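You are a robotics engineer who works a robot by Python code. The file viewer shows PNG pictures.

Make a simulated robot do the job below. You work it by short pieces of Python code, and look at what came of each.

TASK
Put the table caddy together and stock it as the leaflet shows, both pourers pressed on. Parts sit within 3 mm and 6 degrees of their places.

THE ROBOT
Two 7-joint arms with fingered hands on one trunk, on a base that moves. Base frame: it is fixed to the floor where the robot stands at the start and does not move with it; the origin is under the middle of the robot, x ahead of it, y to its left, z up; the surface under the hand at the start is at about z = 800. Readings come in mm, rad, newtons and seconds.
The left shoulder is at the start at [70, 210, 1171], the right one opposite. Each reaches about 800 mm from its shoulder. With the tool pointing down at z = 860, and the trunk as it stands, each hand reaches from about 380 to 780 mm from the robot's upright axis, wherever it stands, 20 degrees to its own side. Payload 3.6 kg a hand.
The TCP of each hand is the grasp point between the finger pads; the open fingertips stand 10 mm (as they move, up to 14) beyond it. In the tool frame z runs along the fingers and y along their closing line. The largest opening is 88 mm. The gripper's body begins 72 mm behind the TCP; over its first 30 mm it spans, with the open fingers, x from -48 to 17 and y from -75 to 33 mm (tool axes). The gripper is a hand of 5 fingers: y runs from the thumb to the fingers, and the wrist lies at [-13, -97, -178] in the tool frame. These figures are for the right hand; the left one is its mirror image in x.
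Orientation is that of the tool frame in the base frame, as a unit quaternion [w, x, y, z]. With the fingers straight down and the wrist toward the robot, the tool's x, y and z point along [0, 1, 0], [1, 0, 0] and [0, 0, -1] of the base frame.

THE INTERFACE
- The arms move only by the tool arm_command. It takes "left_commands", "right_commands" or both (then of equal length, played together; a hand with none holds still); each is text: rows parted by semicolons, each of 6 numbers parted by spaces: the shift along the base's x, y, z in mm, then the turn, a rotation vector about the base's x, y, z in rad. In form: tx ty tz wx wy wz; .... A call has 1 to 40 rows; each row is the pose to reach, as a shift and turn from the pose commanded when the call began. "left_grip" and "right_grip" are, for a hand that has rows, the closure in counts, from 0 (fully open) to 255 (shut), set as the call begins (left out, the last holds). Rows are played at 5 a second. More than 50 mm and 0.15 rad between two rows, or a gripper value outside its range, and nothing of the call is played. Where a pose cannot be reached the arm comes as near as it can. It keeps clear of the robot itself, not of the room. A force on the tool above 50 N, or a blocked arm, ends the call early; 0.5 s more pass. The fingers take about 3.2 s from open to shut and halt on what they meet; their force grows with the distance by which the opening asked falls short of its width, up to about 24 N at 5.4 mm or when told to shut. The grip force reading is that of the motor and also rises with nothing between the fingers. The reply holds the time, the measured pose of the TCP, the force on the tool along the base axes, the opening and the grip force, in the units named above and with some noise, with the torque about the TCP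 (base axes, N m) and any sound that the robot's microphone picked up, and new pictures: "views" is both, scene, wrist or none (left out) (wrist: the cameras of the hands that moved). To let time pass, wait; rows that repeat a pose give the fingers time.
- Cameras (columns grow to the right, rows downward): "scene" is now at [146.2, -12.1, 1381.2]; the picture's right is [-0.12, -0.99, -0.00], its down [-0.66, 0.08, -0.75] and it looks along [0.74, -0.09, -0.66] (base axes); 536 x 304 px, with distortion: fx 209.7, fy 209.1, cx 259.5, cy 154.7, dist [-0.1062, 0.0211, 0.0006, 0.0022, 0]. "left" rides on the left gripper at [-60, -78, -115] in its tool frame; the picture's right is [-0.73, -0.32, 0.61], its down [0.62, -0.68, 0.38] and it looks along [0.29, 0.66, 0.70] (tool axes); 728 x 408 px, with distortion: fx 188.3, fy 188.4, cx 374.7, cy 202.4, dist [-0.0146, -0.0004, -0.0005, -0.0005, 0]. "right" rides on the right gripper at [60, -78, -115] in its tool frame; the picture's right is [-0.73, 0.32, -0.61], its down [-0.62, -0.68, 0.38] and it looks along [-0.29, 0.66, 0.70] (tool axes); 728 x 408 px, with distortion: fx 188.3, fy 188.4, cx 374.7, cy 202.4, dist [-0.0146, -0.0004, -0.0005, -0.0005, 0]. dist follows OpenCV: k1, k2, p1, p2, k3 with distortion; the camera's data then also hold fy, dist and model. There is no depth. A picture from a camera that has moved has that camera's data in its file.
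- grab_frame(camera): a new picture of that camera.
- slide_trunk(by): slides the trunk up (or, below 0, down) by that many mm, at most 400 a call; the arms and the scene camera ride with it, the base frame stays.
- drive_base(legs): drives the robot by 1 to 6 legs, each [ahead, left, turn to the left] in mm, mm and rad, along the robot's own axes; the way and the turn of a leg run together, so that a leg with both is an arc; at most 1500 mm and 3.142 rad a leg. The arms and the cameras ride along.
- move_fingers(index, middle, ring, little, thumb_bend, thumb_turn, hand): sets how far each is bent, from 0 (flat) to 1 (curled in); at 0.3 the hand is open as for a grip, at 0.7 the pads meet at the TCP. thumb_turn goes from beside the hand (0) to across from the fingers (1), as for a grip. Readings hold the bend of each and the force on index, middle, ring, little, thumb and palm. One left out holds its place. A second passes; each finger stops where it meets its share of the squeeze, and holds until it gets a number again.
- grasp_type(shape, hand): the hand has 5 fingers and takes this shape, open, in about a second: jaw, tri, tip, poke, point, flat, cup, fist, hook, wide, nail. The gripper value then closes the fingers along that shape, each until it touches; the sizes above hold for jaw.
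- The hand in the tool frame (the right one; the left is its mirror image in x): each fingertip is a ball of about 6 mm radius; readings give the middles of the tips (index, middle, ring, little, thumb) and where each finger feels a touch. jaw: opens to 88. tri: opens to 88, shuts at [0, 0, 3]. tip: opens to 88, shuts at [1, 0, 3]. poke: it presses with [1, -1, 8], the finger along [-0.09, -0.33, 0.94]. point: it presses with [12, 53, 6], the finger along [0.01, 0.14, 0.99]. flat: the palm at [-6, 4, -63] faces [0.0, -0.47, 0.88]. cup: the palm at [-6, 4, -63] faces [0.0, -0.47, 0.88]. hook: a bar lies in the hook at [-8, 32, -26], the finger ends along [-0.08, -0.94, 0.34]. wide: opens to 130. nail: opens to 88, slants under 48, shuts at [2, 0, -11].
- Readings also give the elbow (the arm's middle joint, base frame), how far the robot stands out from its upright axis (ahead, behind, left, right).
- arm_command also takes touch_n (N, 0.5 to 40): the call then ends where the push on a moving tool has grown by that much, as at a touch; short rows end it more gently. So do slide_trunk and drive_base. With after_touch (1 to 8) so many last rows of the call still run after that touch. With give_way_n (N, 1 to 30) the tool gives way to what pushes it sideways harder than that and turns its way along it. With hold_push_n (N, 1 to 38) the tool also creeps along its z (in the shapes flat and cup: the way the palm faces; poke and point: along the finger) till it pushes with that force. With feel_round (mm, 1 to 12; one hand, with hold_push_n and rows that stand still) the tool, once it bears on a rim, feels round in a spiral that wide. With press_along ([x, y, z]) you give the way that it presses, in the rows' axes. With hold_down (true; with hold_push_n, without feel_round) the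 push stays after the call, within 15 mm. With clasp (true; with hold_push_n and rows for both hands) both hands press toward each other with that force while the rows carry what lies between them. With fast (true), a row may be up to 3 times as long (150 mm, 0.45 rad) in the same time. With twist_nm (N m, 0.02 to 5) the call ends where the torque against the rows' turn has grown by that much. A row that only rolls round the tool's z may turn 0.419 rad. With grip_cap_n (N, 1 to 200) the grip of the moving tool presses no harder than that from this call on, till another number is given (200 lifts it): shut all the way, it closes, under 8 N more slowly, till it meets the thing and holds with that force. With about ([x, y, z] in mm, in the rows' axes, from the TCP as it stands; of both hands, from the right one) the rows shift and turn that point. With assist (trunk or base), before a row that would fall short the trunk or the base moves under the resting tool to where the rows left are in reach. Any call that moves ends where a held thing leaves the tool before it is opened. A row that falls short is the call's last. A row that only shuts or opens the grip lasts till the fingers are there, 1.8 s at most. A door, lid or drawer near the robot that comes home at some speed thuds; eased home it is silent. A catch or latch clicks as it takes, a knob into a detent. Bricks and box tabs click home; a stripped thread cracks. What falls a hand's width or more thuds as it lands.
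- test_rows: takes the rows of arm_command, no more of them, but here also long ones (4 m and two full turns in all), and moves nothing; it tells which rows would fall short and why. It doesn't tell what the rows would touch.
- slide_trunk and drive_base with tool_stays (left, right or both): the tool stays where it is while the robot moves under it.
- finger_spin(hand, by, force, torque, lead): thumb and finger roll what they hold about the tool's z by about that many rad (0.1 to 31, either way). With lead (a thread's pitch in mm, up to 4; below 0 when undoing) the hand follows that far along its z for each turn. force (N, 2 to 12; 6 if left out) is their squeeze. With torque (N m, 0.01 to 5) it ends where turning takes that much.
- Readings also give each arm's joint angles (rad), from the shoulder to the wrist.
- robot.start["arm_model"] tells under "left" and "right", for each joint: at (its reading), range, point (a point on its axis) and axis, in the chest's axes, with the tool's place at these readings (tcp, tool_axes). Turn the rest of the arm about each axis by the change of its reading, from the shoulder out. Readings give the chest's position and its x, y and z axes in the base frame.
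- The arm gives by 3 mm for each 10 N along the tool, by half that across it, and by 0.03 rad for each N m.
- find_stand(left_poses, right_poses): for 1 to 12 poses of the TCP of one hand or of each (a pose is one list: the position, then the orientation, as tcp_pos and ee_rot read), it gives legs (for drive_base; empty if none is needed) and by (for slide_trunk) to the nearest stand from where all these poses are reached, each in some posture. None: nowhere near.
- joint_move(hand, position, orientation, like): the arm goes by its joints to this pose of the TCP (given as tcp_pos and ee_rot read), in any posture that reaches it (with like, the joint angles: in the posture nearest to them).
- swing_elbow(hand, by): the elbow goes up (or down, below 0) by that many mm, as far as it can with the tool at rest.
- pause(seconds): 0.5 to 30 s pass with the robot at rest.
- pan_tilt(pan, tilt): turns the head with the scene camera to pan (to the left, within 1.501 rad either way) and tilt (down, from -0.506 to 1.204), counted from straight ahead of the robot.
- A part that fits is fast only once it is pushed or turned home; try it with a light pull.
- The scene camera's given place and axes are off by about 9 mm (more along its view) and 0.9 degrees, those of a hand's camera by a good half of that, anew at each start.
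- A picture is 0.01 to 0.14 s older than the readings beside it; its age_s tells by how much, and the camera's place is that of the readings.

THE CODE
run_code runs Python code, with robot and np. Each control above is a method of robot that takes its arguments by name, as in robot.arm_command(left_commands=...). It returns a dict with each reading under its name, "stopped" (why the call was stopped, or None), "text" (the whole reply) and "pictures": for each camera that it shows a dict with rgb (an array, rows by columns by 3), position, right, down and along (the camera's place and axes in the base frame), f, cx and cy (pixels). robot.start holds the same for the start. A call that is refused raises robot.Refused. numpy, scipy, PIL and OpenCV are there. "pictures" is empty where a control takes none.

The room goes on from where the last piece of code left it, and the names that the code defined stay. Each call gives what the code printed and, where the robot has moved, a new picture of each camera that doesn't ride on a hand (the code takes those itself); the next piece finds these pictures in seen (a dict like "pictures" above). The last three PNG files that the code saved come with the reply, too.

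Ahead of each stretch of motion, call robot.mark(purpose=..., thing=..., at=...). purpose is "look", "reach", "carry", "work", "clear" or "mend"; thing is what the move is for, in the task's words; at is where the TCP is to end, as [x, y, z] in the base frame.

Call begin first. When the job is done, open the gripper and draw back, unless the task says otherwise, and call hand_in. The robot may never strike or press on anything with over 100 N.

Request:
begin()

```text
The code runs in /workdir/runs/start0.
time: 0.0
left_tcp_pos: [505.1, 56.1, 1133.9]
left_ee_rot: [0.0, 0.706, 0.708, -0.001]
left_wrist_force: [0.5, -0.4, -0.7]
left_torque: [-0.01, 0.02, 0.0]
left_grip_width: 87.8
left_finger_force: 0.2
left_shape: jaw
left_bend: [0.3, 0.3, 0.3, 0.3, 0.3, 0.97]
left_finger forces: [0.0, 0.0, 0.1, 0.0, 0.0, 0.0]
left_fingertips: [[-4.4, 48.8, 1.2], [9.0, 49.6, 2.4], [22.9, 49.8, -0.2], [35.7, 48.0, -16.4], [-0.3, -50.4, 1.4]]
left_joint angles: [2.098, 0.553, -1.717, 1.925, 1.401, -1.412, 1.395]
left_elbow: [312.7, 345.8, 1305.9]
right_tcp_pos: [435.8, -300.1, 1135.3]
right_ee_rot: [-0.001, 0.707, 0.707, 0.0]
right_wrist_force: [0.7, 0.5, -0.6]
right_torque: [-0.04, -0.01, 0.01]
right_grip_width: 87.7
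right_finger_force: 0.1
right_shape: jaw
right_bend: [0.3, 0.3, 0.3, 0.3, 0.3, 0.97]
right_finger forces: [0.1, 0.1, 0.0, 0.1, 0.0, 0.1]
right_fingertips: [[4.8, 49.6, 1.6], [-8.7, 49.8, 3.8], [-22.6, 49.5, 0.8], [-35.6, 48.1, -16.0], [-0.1, -50.3, 0.5]]
right_joint angles: [0.002, 2.033, 0.304, 2.218, -1.494, 1.044, -2.297]
right_elbow: [100.0, -480.1, 1315.7]
trunk travel left (down, up): [-707.0, 233.0]
robot x, y, heading: [-6.0, 2.0, -0.0]
stands out: [568.0, 267.0, 409.0, 560.0]
chest position: [2.6, -1.4, 1170.3]
chest axes: [[1.0, 0.0, -0.0023], [0.0, 1.0, 0.0008], [0.0023, -0.0008, 1.0]]
head pan, tilt: [-0.117, 0.721]
at 0 s; pictures: scene
```

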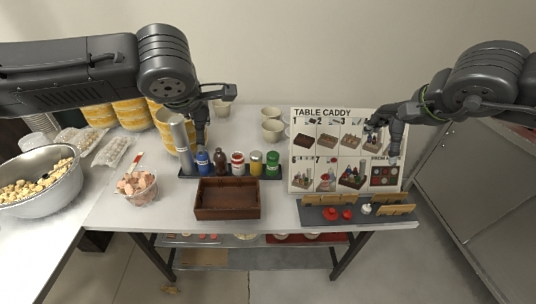

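```python
from PIL import Image
import cv2
print(robot.start.keys())
pics={}
for c in ['scene','left','right']:
    r=robot.grab_frame(camera=c)
    p=r['pictures'][c]; pics[c]=p
    print(c,{k:v for k,v in p.items() if k!='rgb'})
    im=Image.fromarray(p['rgb']); s=3 if c=='scene' else 2
    im.resize((im.width*s,im.height*s),Image.LANCZOS).save(f'{c}.png')
print(robot.start['arm_model'])
```

```text
dict_keys(['stopped', 'text', 'time', 'left_tcp_pos', 'left_ee_rot', 'left_wrist_force', 'left_torque', 'left_grip_width', 'left_finger_force', 'left_shape', 'left_bend', 'left_finger forces', 'left_fingertips', 'left_joint angles', 'left_elbow', 'right_tcp_pos', 'right_ee_rot', 'right_wrist_force', 'right_torque', 'right_grip_width', 'right_finger_force', 'right_shape', 'right_bend', 'right_finger forces', 'right_fingertips', 'right_joint angles', 'right_elbow', 'trunk travel left (down, up)', 'robot x, y, heading', 'stands out', 'chest position', 'chest axes', 'head pan, tilt', 'pictures', 'arm_model'])
scene {'position': array([ 146.2,  -12.1, 1381.2]), 'right': array([-1.167e-01, -9.932e-01, -6.000e-04]), 'down': array([-0.6576,  0.0777, -0.7493]), 'along': array([ 0.7443, -0.0871, -0.6622]), 'f': 209.7, 'cx': 259.5, 'cy': 154.7, 'fy': 209.1, 'dist': array([-0.1062,  0.0211,  0.0006,  0.0022,  0.    ]), 'model': 'radial', 'age_s': 0.023}
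left {'position': array([ 424. ,   -3.7, 1247.6]), 'right': array([-0.322 , -0.7259, -0.6078]), 'down': array([-0.6824,  0.623 , -0.3824]), 'along': array([ 0.6562,  0.2916, -0.6959]), 'f': 188.3, 'cx': 374.7, 'cy': 202.4, 'fy': 188.4, 'dist': array([-0.0146, -0.0004, -0.0005, -0.0005,  0.    ]), 'model': 'radial', 'age_s': 0.036}
right {'position': array([ 357.8, -240.7, 1250.9]), 'right': array([ 0.3246, -0.7263,  0.6059]), 'down': array([-0.6813, -0.6239, -0.3829]), 'along': array([ 0.6562, -0.2885, -0.6974]), 'f': 188.3, 'cx': 374.7, 'cy': 202.4, 'fy': 188.4, 'dist': array([-0.0146, -0.0004, -0.0005, -0.0005,  0.    ]), 'model': 'radial', 'age_s': 0.014}
{'left': {'at': [2.09789, 0.55344, -1.71688, 1.92527, 1.40063, -1.41197, 1.39382], 'range': [[-1.15192, 2.96706], [-0.40143, 2.56563], [-2.56563, 2.56563], [0.03491, 2.51327], [-2.86234, 2.86234], [-1.41372, 1.41372], [-3.00197, 3.00197]], 'point': [[67.3, 143.3, 0.2], [67.3, 211.3, 0.1], [134.9, 259.7, 39.6], [307.8, 348.1, 135.8], [355.0, 263.4, 147.0], [401.6, 71.0, 143.1], [434.8, 71.0, 99.3]], 'axis': [[0.0, -1.0, 0.0008], [-0.505, 0.0007, 0.8631], [-0.7343, -0.5259, -0.4292], [0.4335, 0.1232, -0.8927], [-0.235, 0.9718, 0.0199], [-0.784, -0.1774, -0.5948], [-0.6045, 0.0002, 0.7966]], 'slides': [False, False, False, False, False, False, False], 'tcp': [499.1, 58.3, -34.4], 'tool_axes': [[-0.0011, 1.0, -0.001], [1.0, 0.0011, 0.0033], [0.0033, -0.001, -1.0]]}, 'right': {'at': [0.00105, 2.03348, 0.30334, 2.21849, -1.49365, 1.04388, -2.2972], 'range': [[-1.15192, 2.96706], [-0.40143, 2.56563], [-2.56563, 2.56563], [0.03491, 2.51327], [-2.86234, 2.86234], [-1.41372, 1.41372], [-3.00197, 3.00197]], 'point': [[67.3, -141.4, 0.4], [67.3, -209.3, 0.5], [67.2, -291.6, 41.6], [94.6, -479.8, 145.5], [182.3, -438.0, 155.6], [333.0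, -310.0, 144.9], [366.3, -310.1, 101.1]], 'axis': [[0.0, -1.0, 0.0008], [-1.0, 0.0, -0.0034], [-0.0015, -0.8945, 0.4472], [-0.3016, 0.4267, 0.8526], [0.7613, 0.6462, -0.0541], [-0.5955, 0.6637, -0.4526], [0.6046, -0.0007, -0.7965]], 'slides': [False, False, False, False, False, False, False], 'tcp': [430.5, -297.6, -32.6], 'tool_axes': [[-0.0001, 1.0, -0.0009], [1.0, 0.0001, 0.0035], [0.0035, -0.0009, -1.0]]}}
at 0 s; pictures: scene.png, left.png, right.png
```

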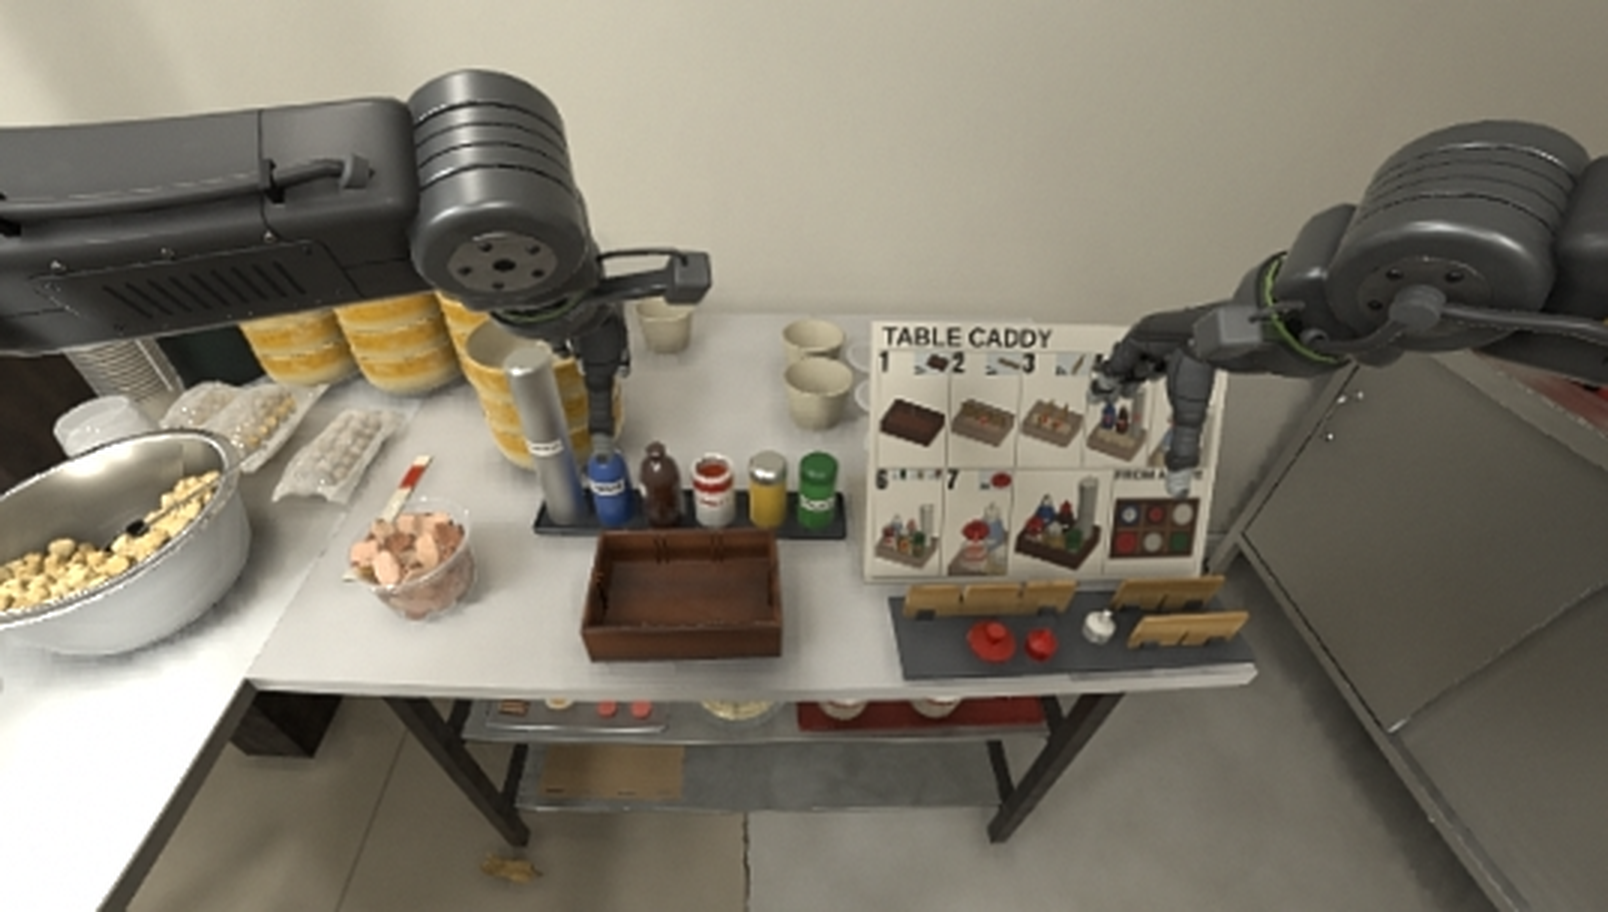

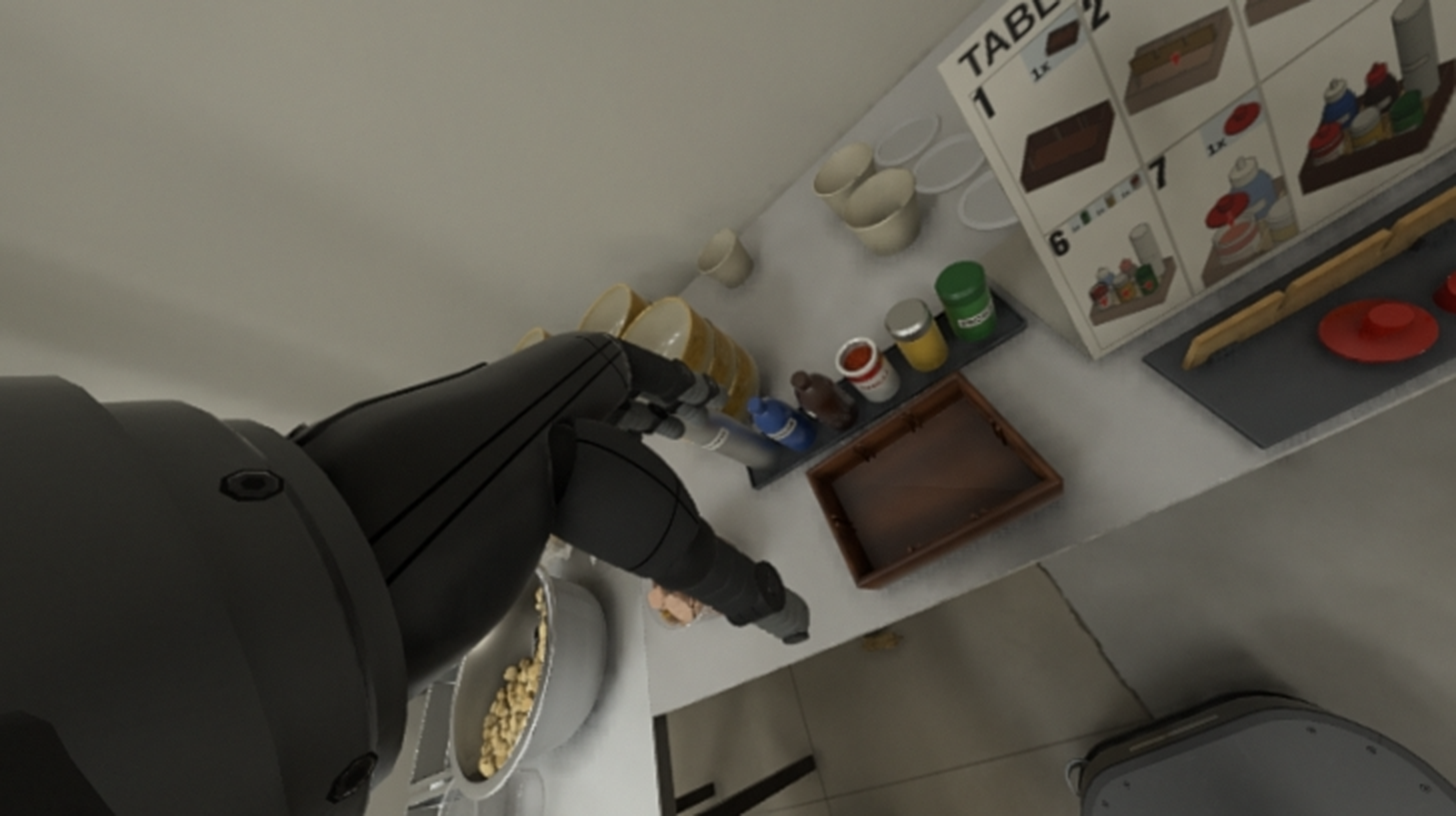

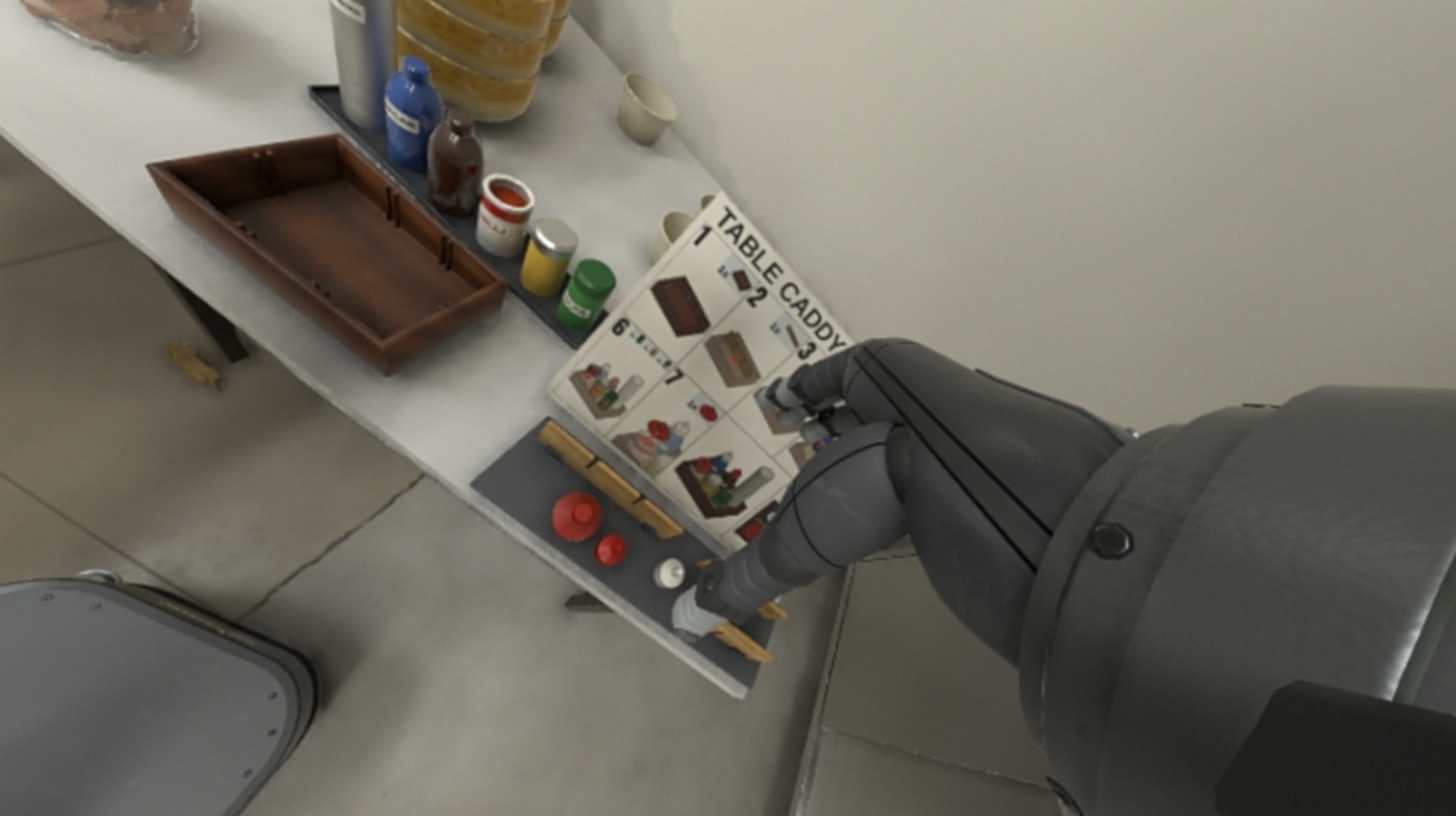

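```python
import time
def grab(c,n=6):
    acc=[];p=None
    for i in range(n):
        p=robot.grab_frame(camera=c)['pictures'][c]
        acc.append(p['rgb'].astype(np.float32))
    p=dict(p); p['rgb']=np.mean(acc,0); return p
def crop(p,x0,y0,x1,y1,s,name,gamma=1.0,grid=0):
    a=np.clip(p['rgb'],0,255).astype(np.float32)[y0:y1,x0:x1]
    a=255*(a/255)**gamma
    b=cv2.resize(a,None,fx=s,fy=s,interpolation=cv2.INTER_CUBIC)
    b=np.clip(b,0,255).astype(np.uint8).copy()
    if grid:
        for x in range((x0+grid-1)//grid*grid,x1,grid):
            X=int((x-x0+.5)*s); cv2.line(b,(X,0),(X,8),(0,255,255),1); cv2.putText(b,str(x),(X-12,20),0,0.4,(0,255,255),1)
        for y in range((y0+grid-1)//grid*grid,y1,grid):
            Y=int((y-y0+.5)*s); cv2.line(b,(0,Y),(8,Y),(0,255,255),1); cv2.putText(b,str(y),(10,Y+4),0,0.4,(0,255,255),1)
    Image.fromarray(b).save(name)
def Kd(p):
    return np.array([[p['f'],0,p['cx']],[0,p.get('fy',p['f']),p['cy']],[0,0,1.]]),np.array(p['dist'],float)
def Rc(p): return np.array([p['right'],p['down'],p['along']],float)
def proj(p,P):
    P=np.atleast_2d(np.array(P,float)); K,d=Kd(p)
    c=(P-p['position'])@Rc(p).T
    x=c[:,0]/c[:,2];y=c[:,1]/c[:,2];r2=x*x+y*y
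    k=1+d[0]*r2+d[1]*r2*r2+d[4]*r2**3
    xd=x*k+2*d[2]*x*y+d[3]*(r2+2*x*x); yd=y*k+d[2]*(r2+2*y*y)+2*d[3]*x*y
    return np.stack([K[0,0]*xd+K[0,2],K[1,1]*yd+K[1,2]],1)
def ray(p,u,v):
    K,d=Kd(p)
    n=cv2.undistortPointsIter(np.array([[[u,v]]],float),K,d,None,None,(3,100,1e-9))[0,0]
    r=Rc(p).T@np.array([n[0],n[1],1]); return r/np.linalg.norm(r)
def onz(p,u,v,z):
    r=ray(p,u,v); return p['position']+r*(z-p['position'][2])/r[2]
def tri(obs):
    A=np.zeros((3,3));b=np.zeros(3)
    for p,u,v in obs:
        r=ray(p,u,v);M=np.eye(3)-np.outer(r,r);A+=M;b+=M@p['position']
    X=np.linalg.solve(A,b)
    return X,[np.round(proj(p,X)[0]-[u,v],1) for p,u,v in obs]
t=time.time()
S0=grab('scene',12);L0=grab('left',12);R0=grab('right',12)
print(time.time()-t)
crop(S0,280,100,420,200,10,'a.png',grid=10)
crop(L0,460,0,728,190,6,'b.png',0.8,grid=10)
crop(R0,265,90,430,280,7,'c.png',0.9,grid=10)
np.set_printoptions(precision=2,suppress=True)
```

```text
14.17844033241272
at 0 s; pictures: a.png, b.png, c.png
```

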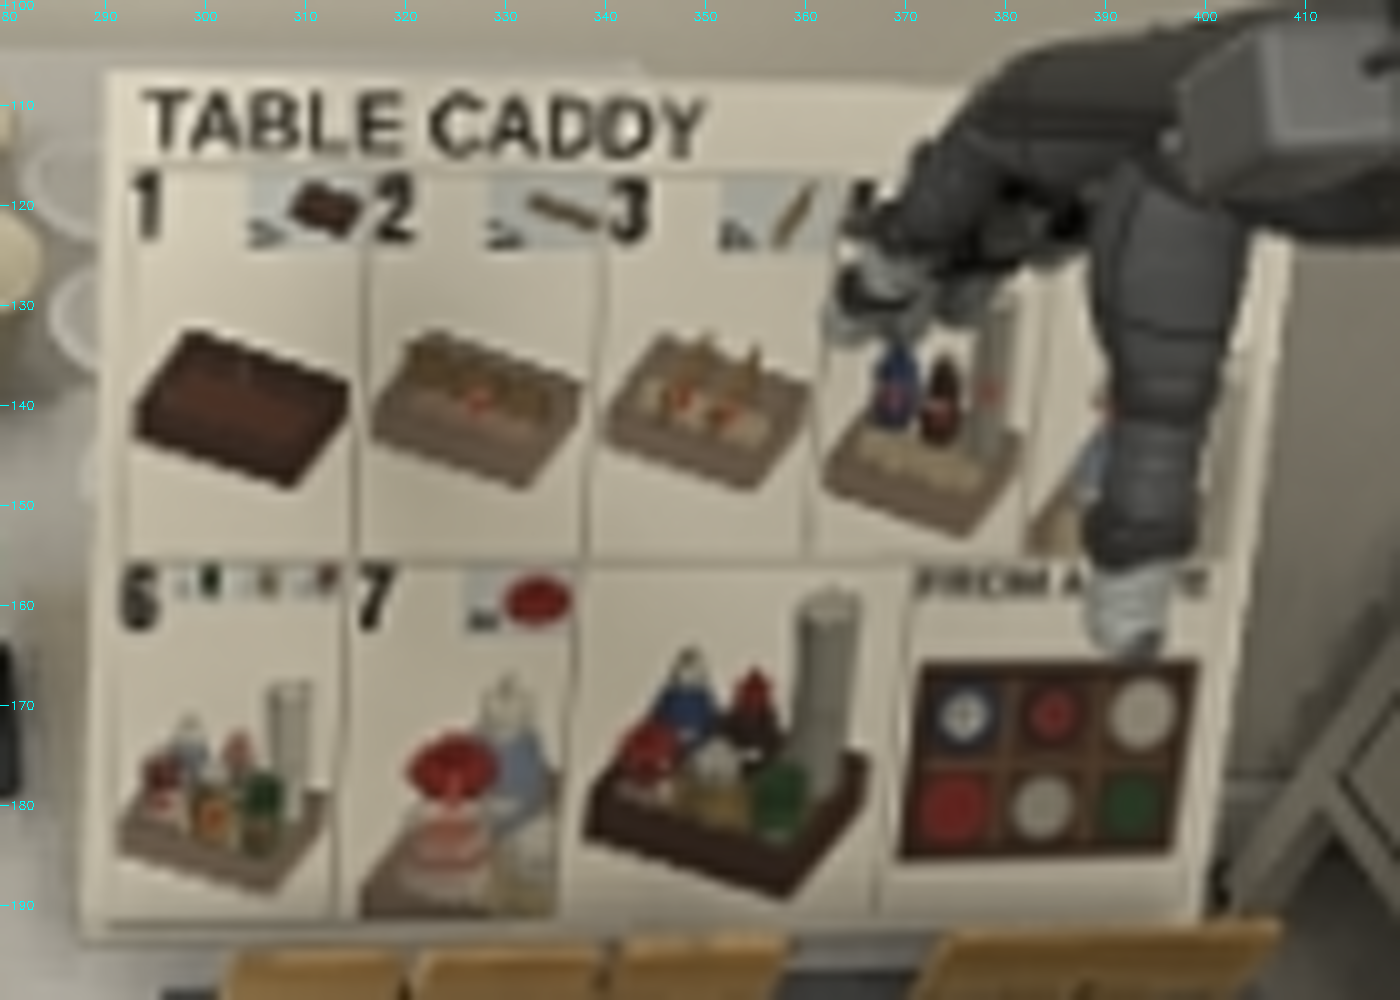

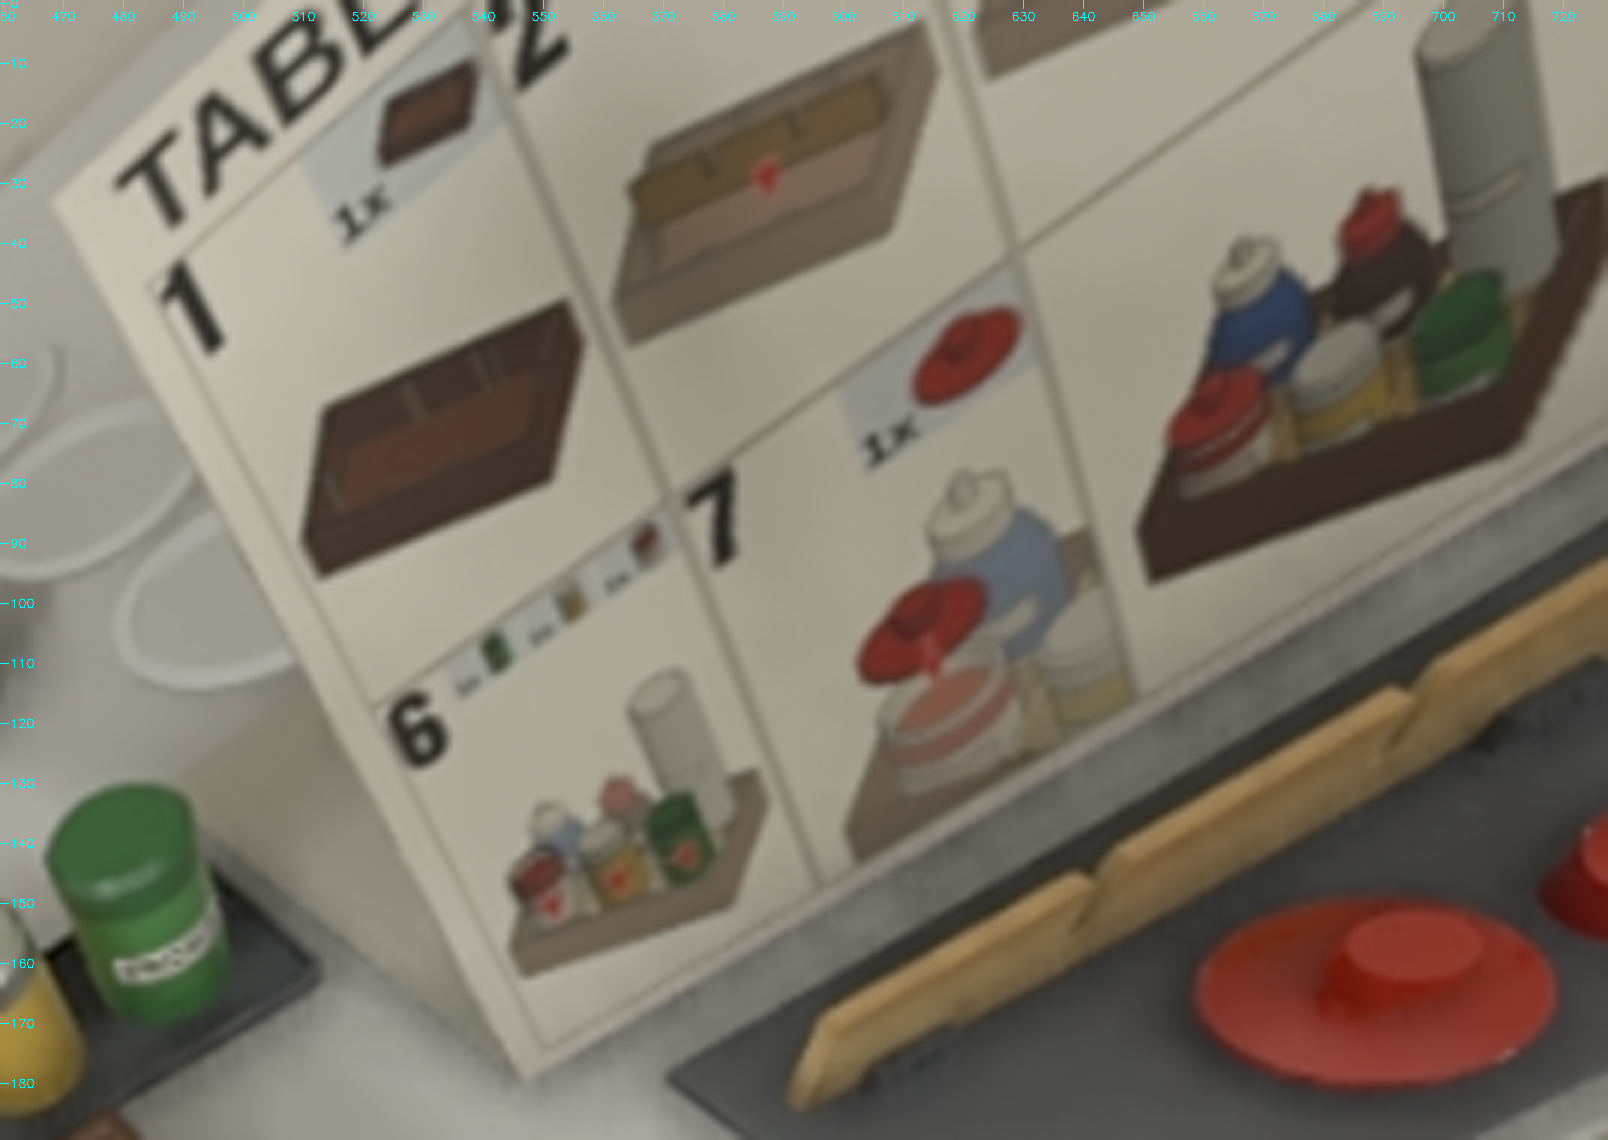

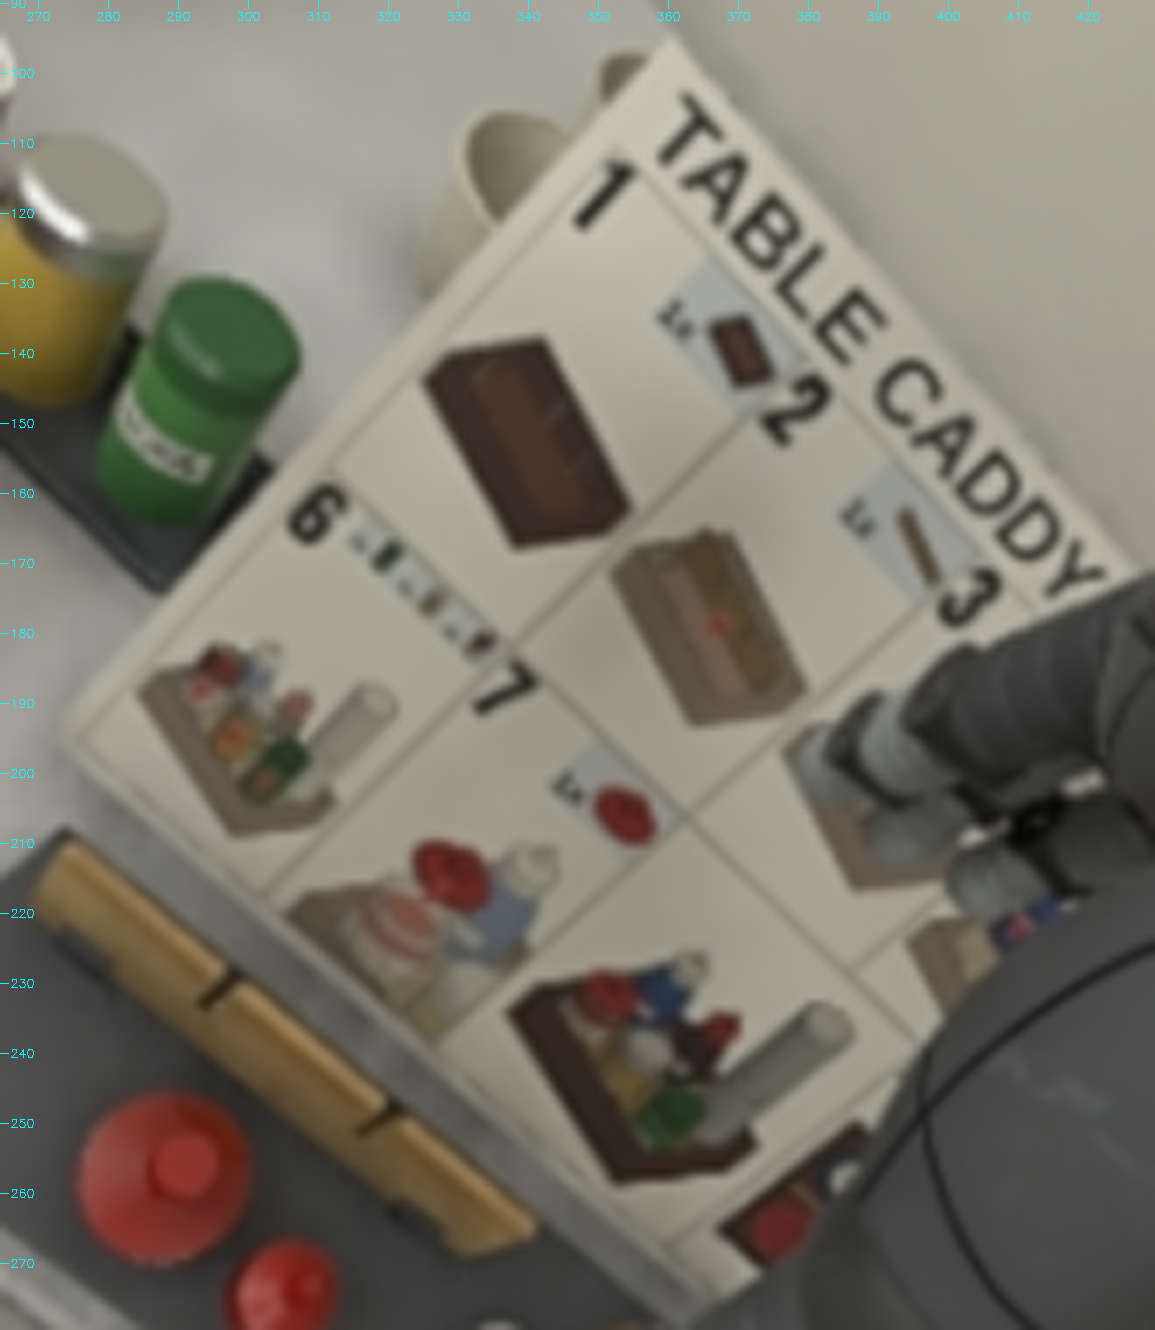

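```python
crop(S0,160,105,300,230,10,'a.png',0.8,grid=10)
crop(S0,285,180,430,240,11,'b.png',0.8,grid=10)
crop(R0,225,195,405,360,7,'c.png',0.8,grid=10)
```

```text
at 0 s; pictures: a.png, b.png, c.png
```

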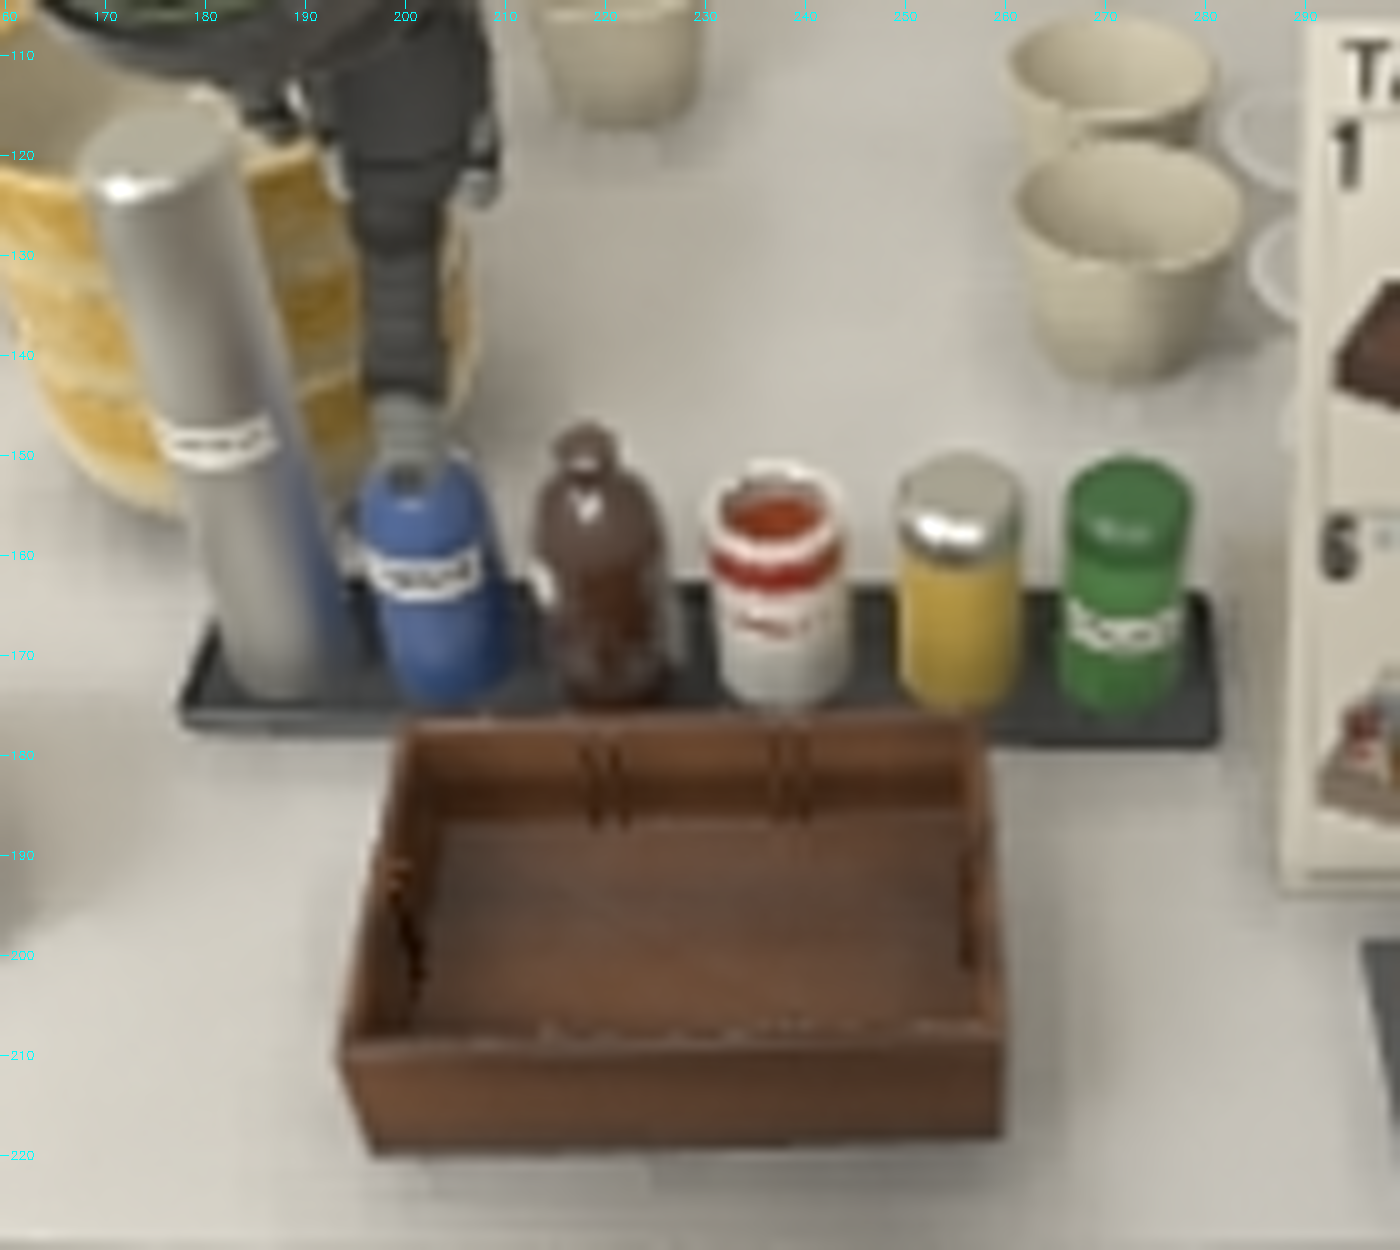

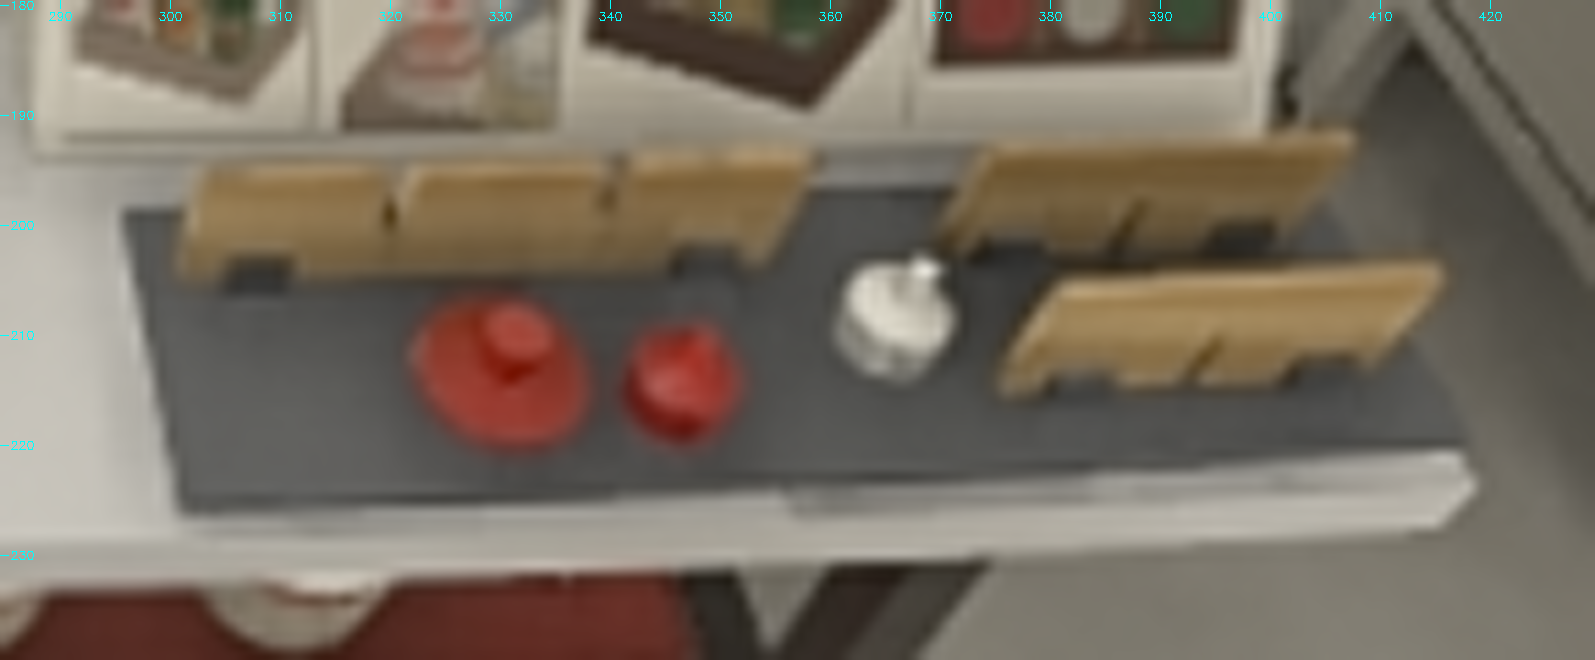

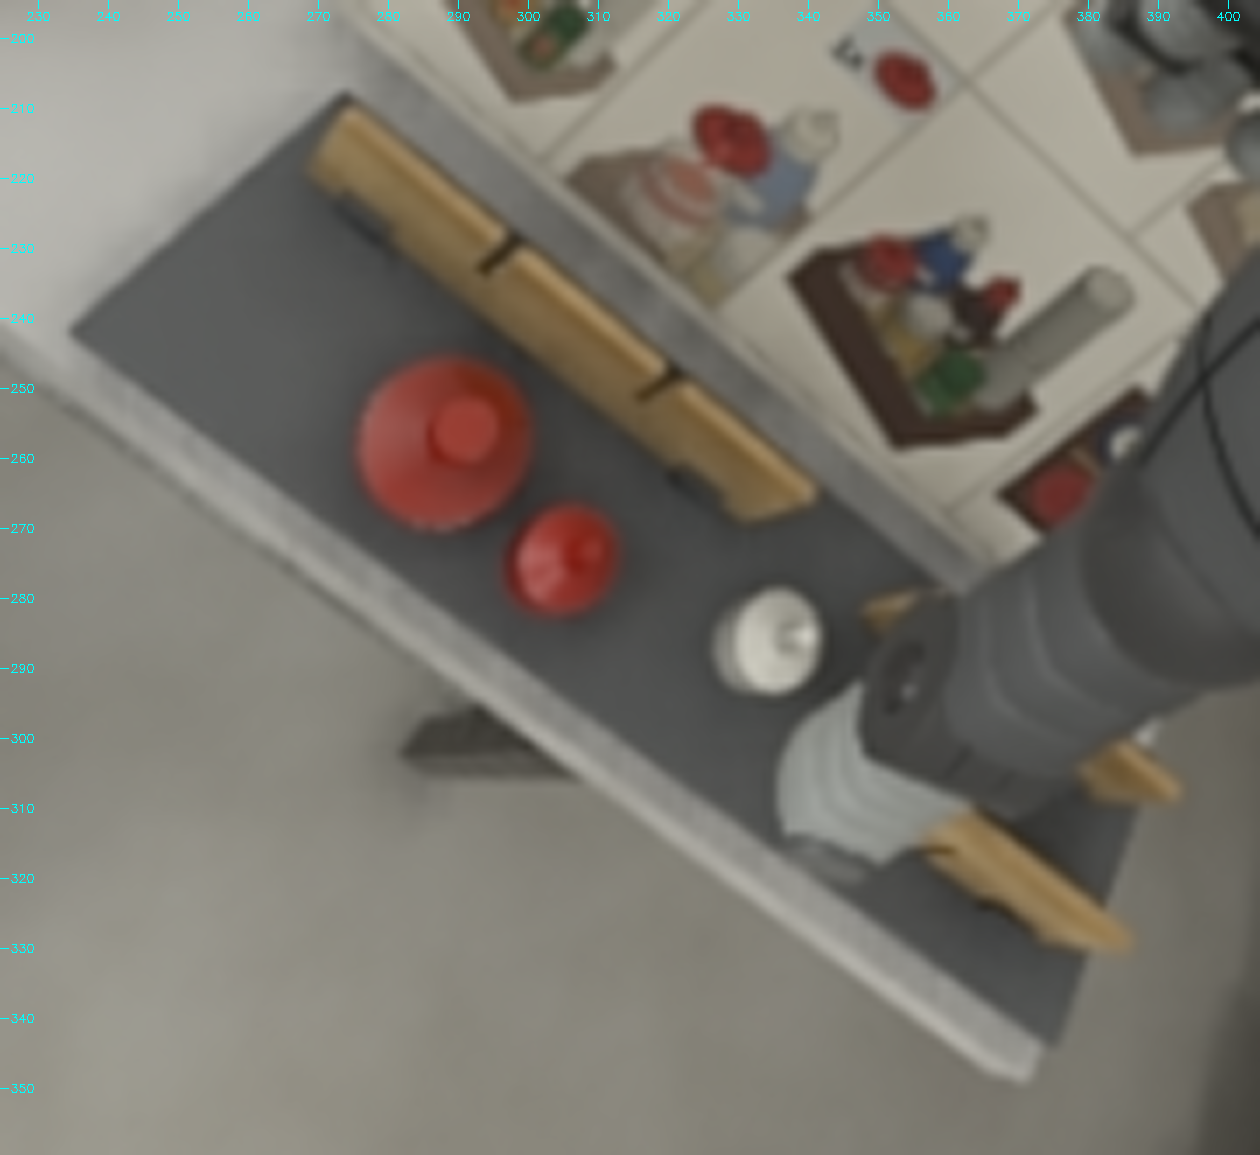

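```python
crop(R0,60,50,270,200,7,'a.png',0.6,grid=10)
crop(L0,340,120,550,300,7,'b.png',0.6,grid=10)
crop(R0,140,0,330,180,7,'c.png',0.7,grid=10)
```

```text
at 0 s; pictures: a.png, b.png, c.png
```

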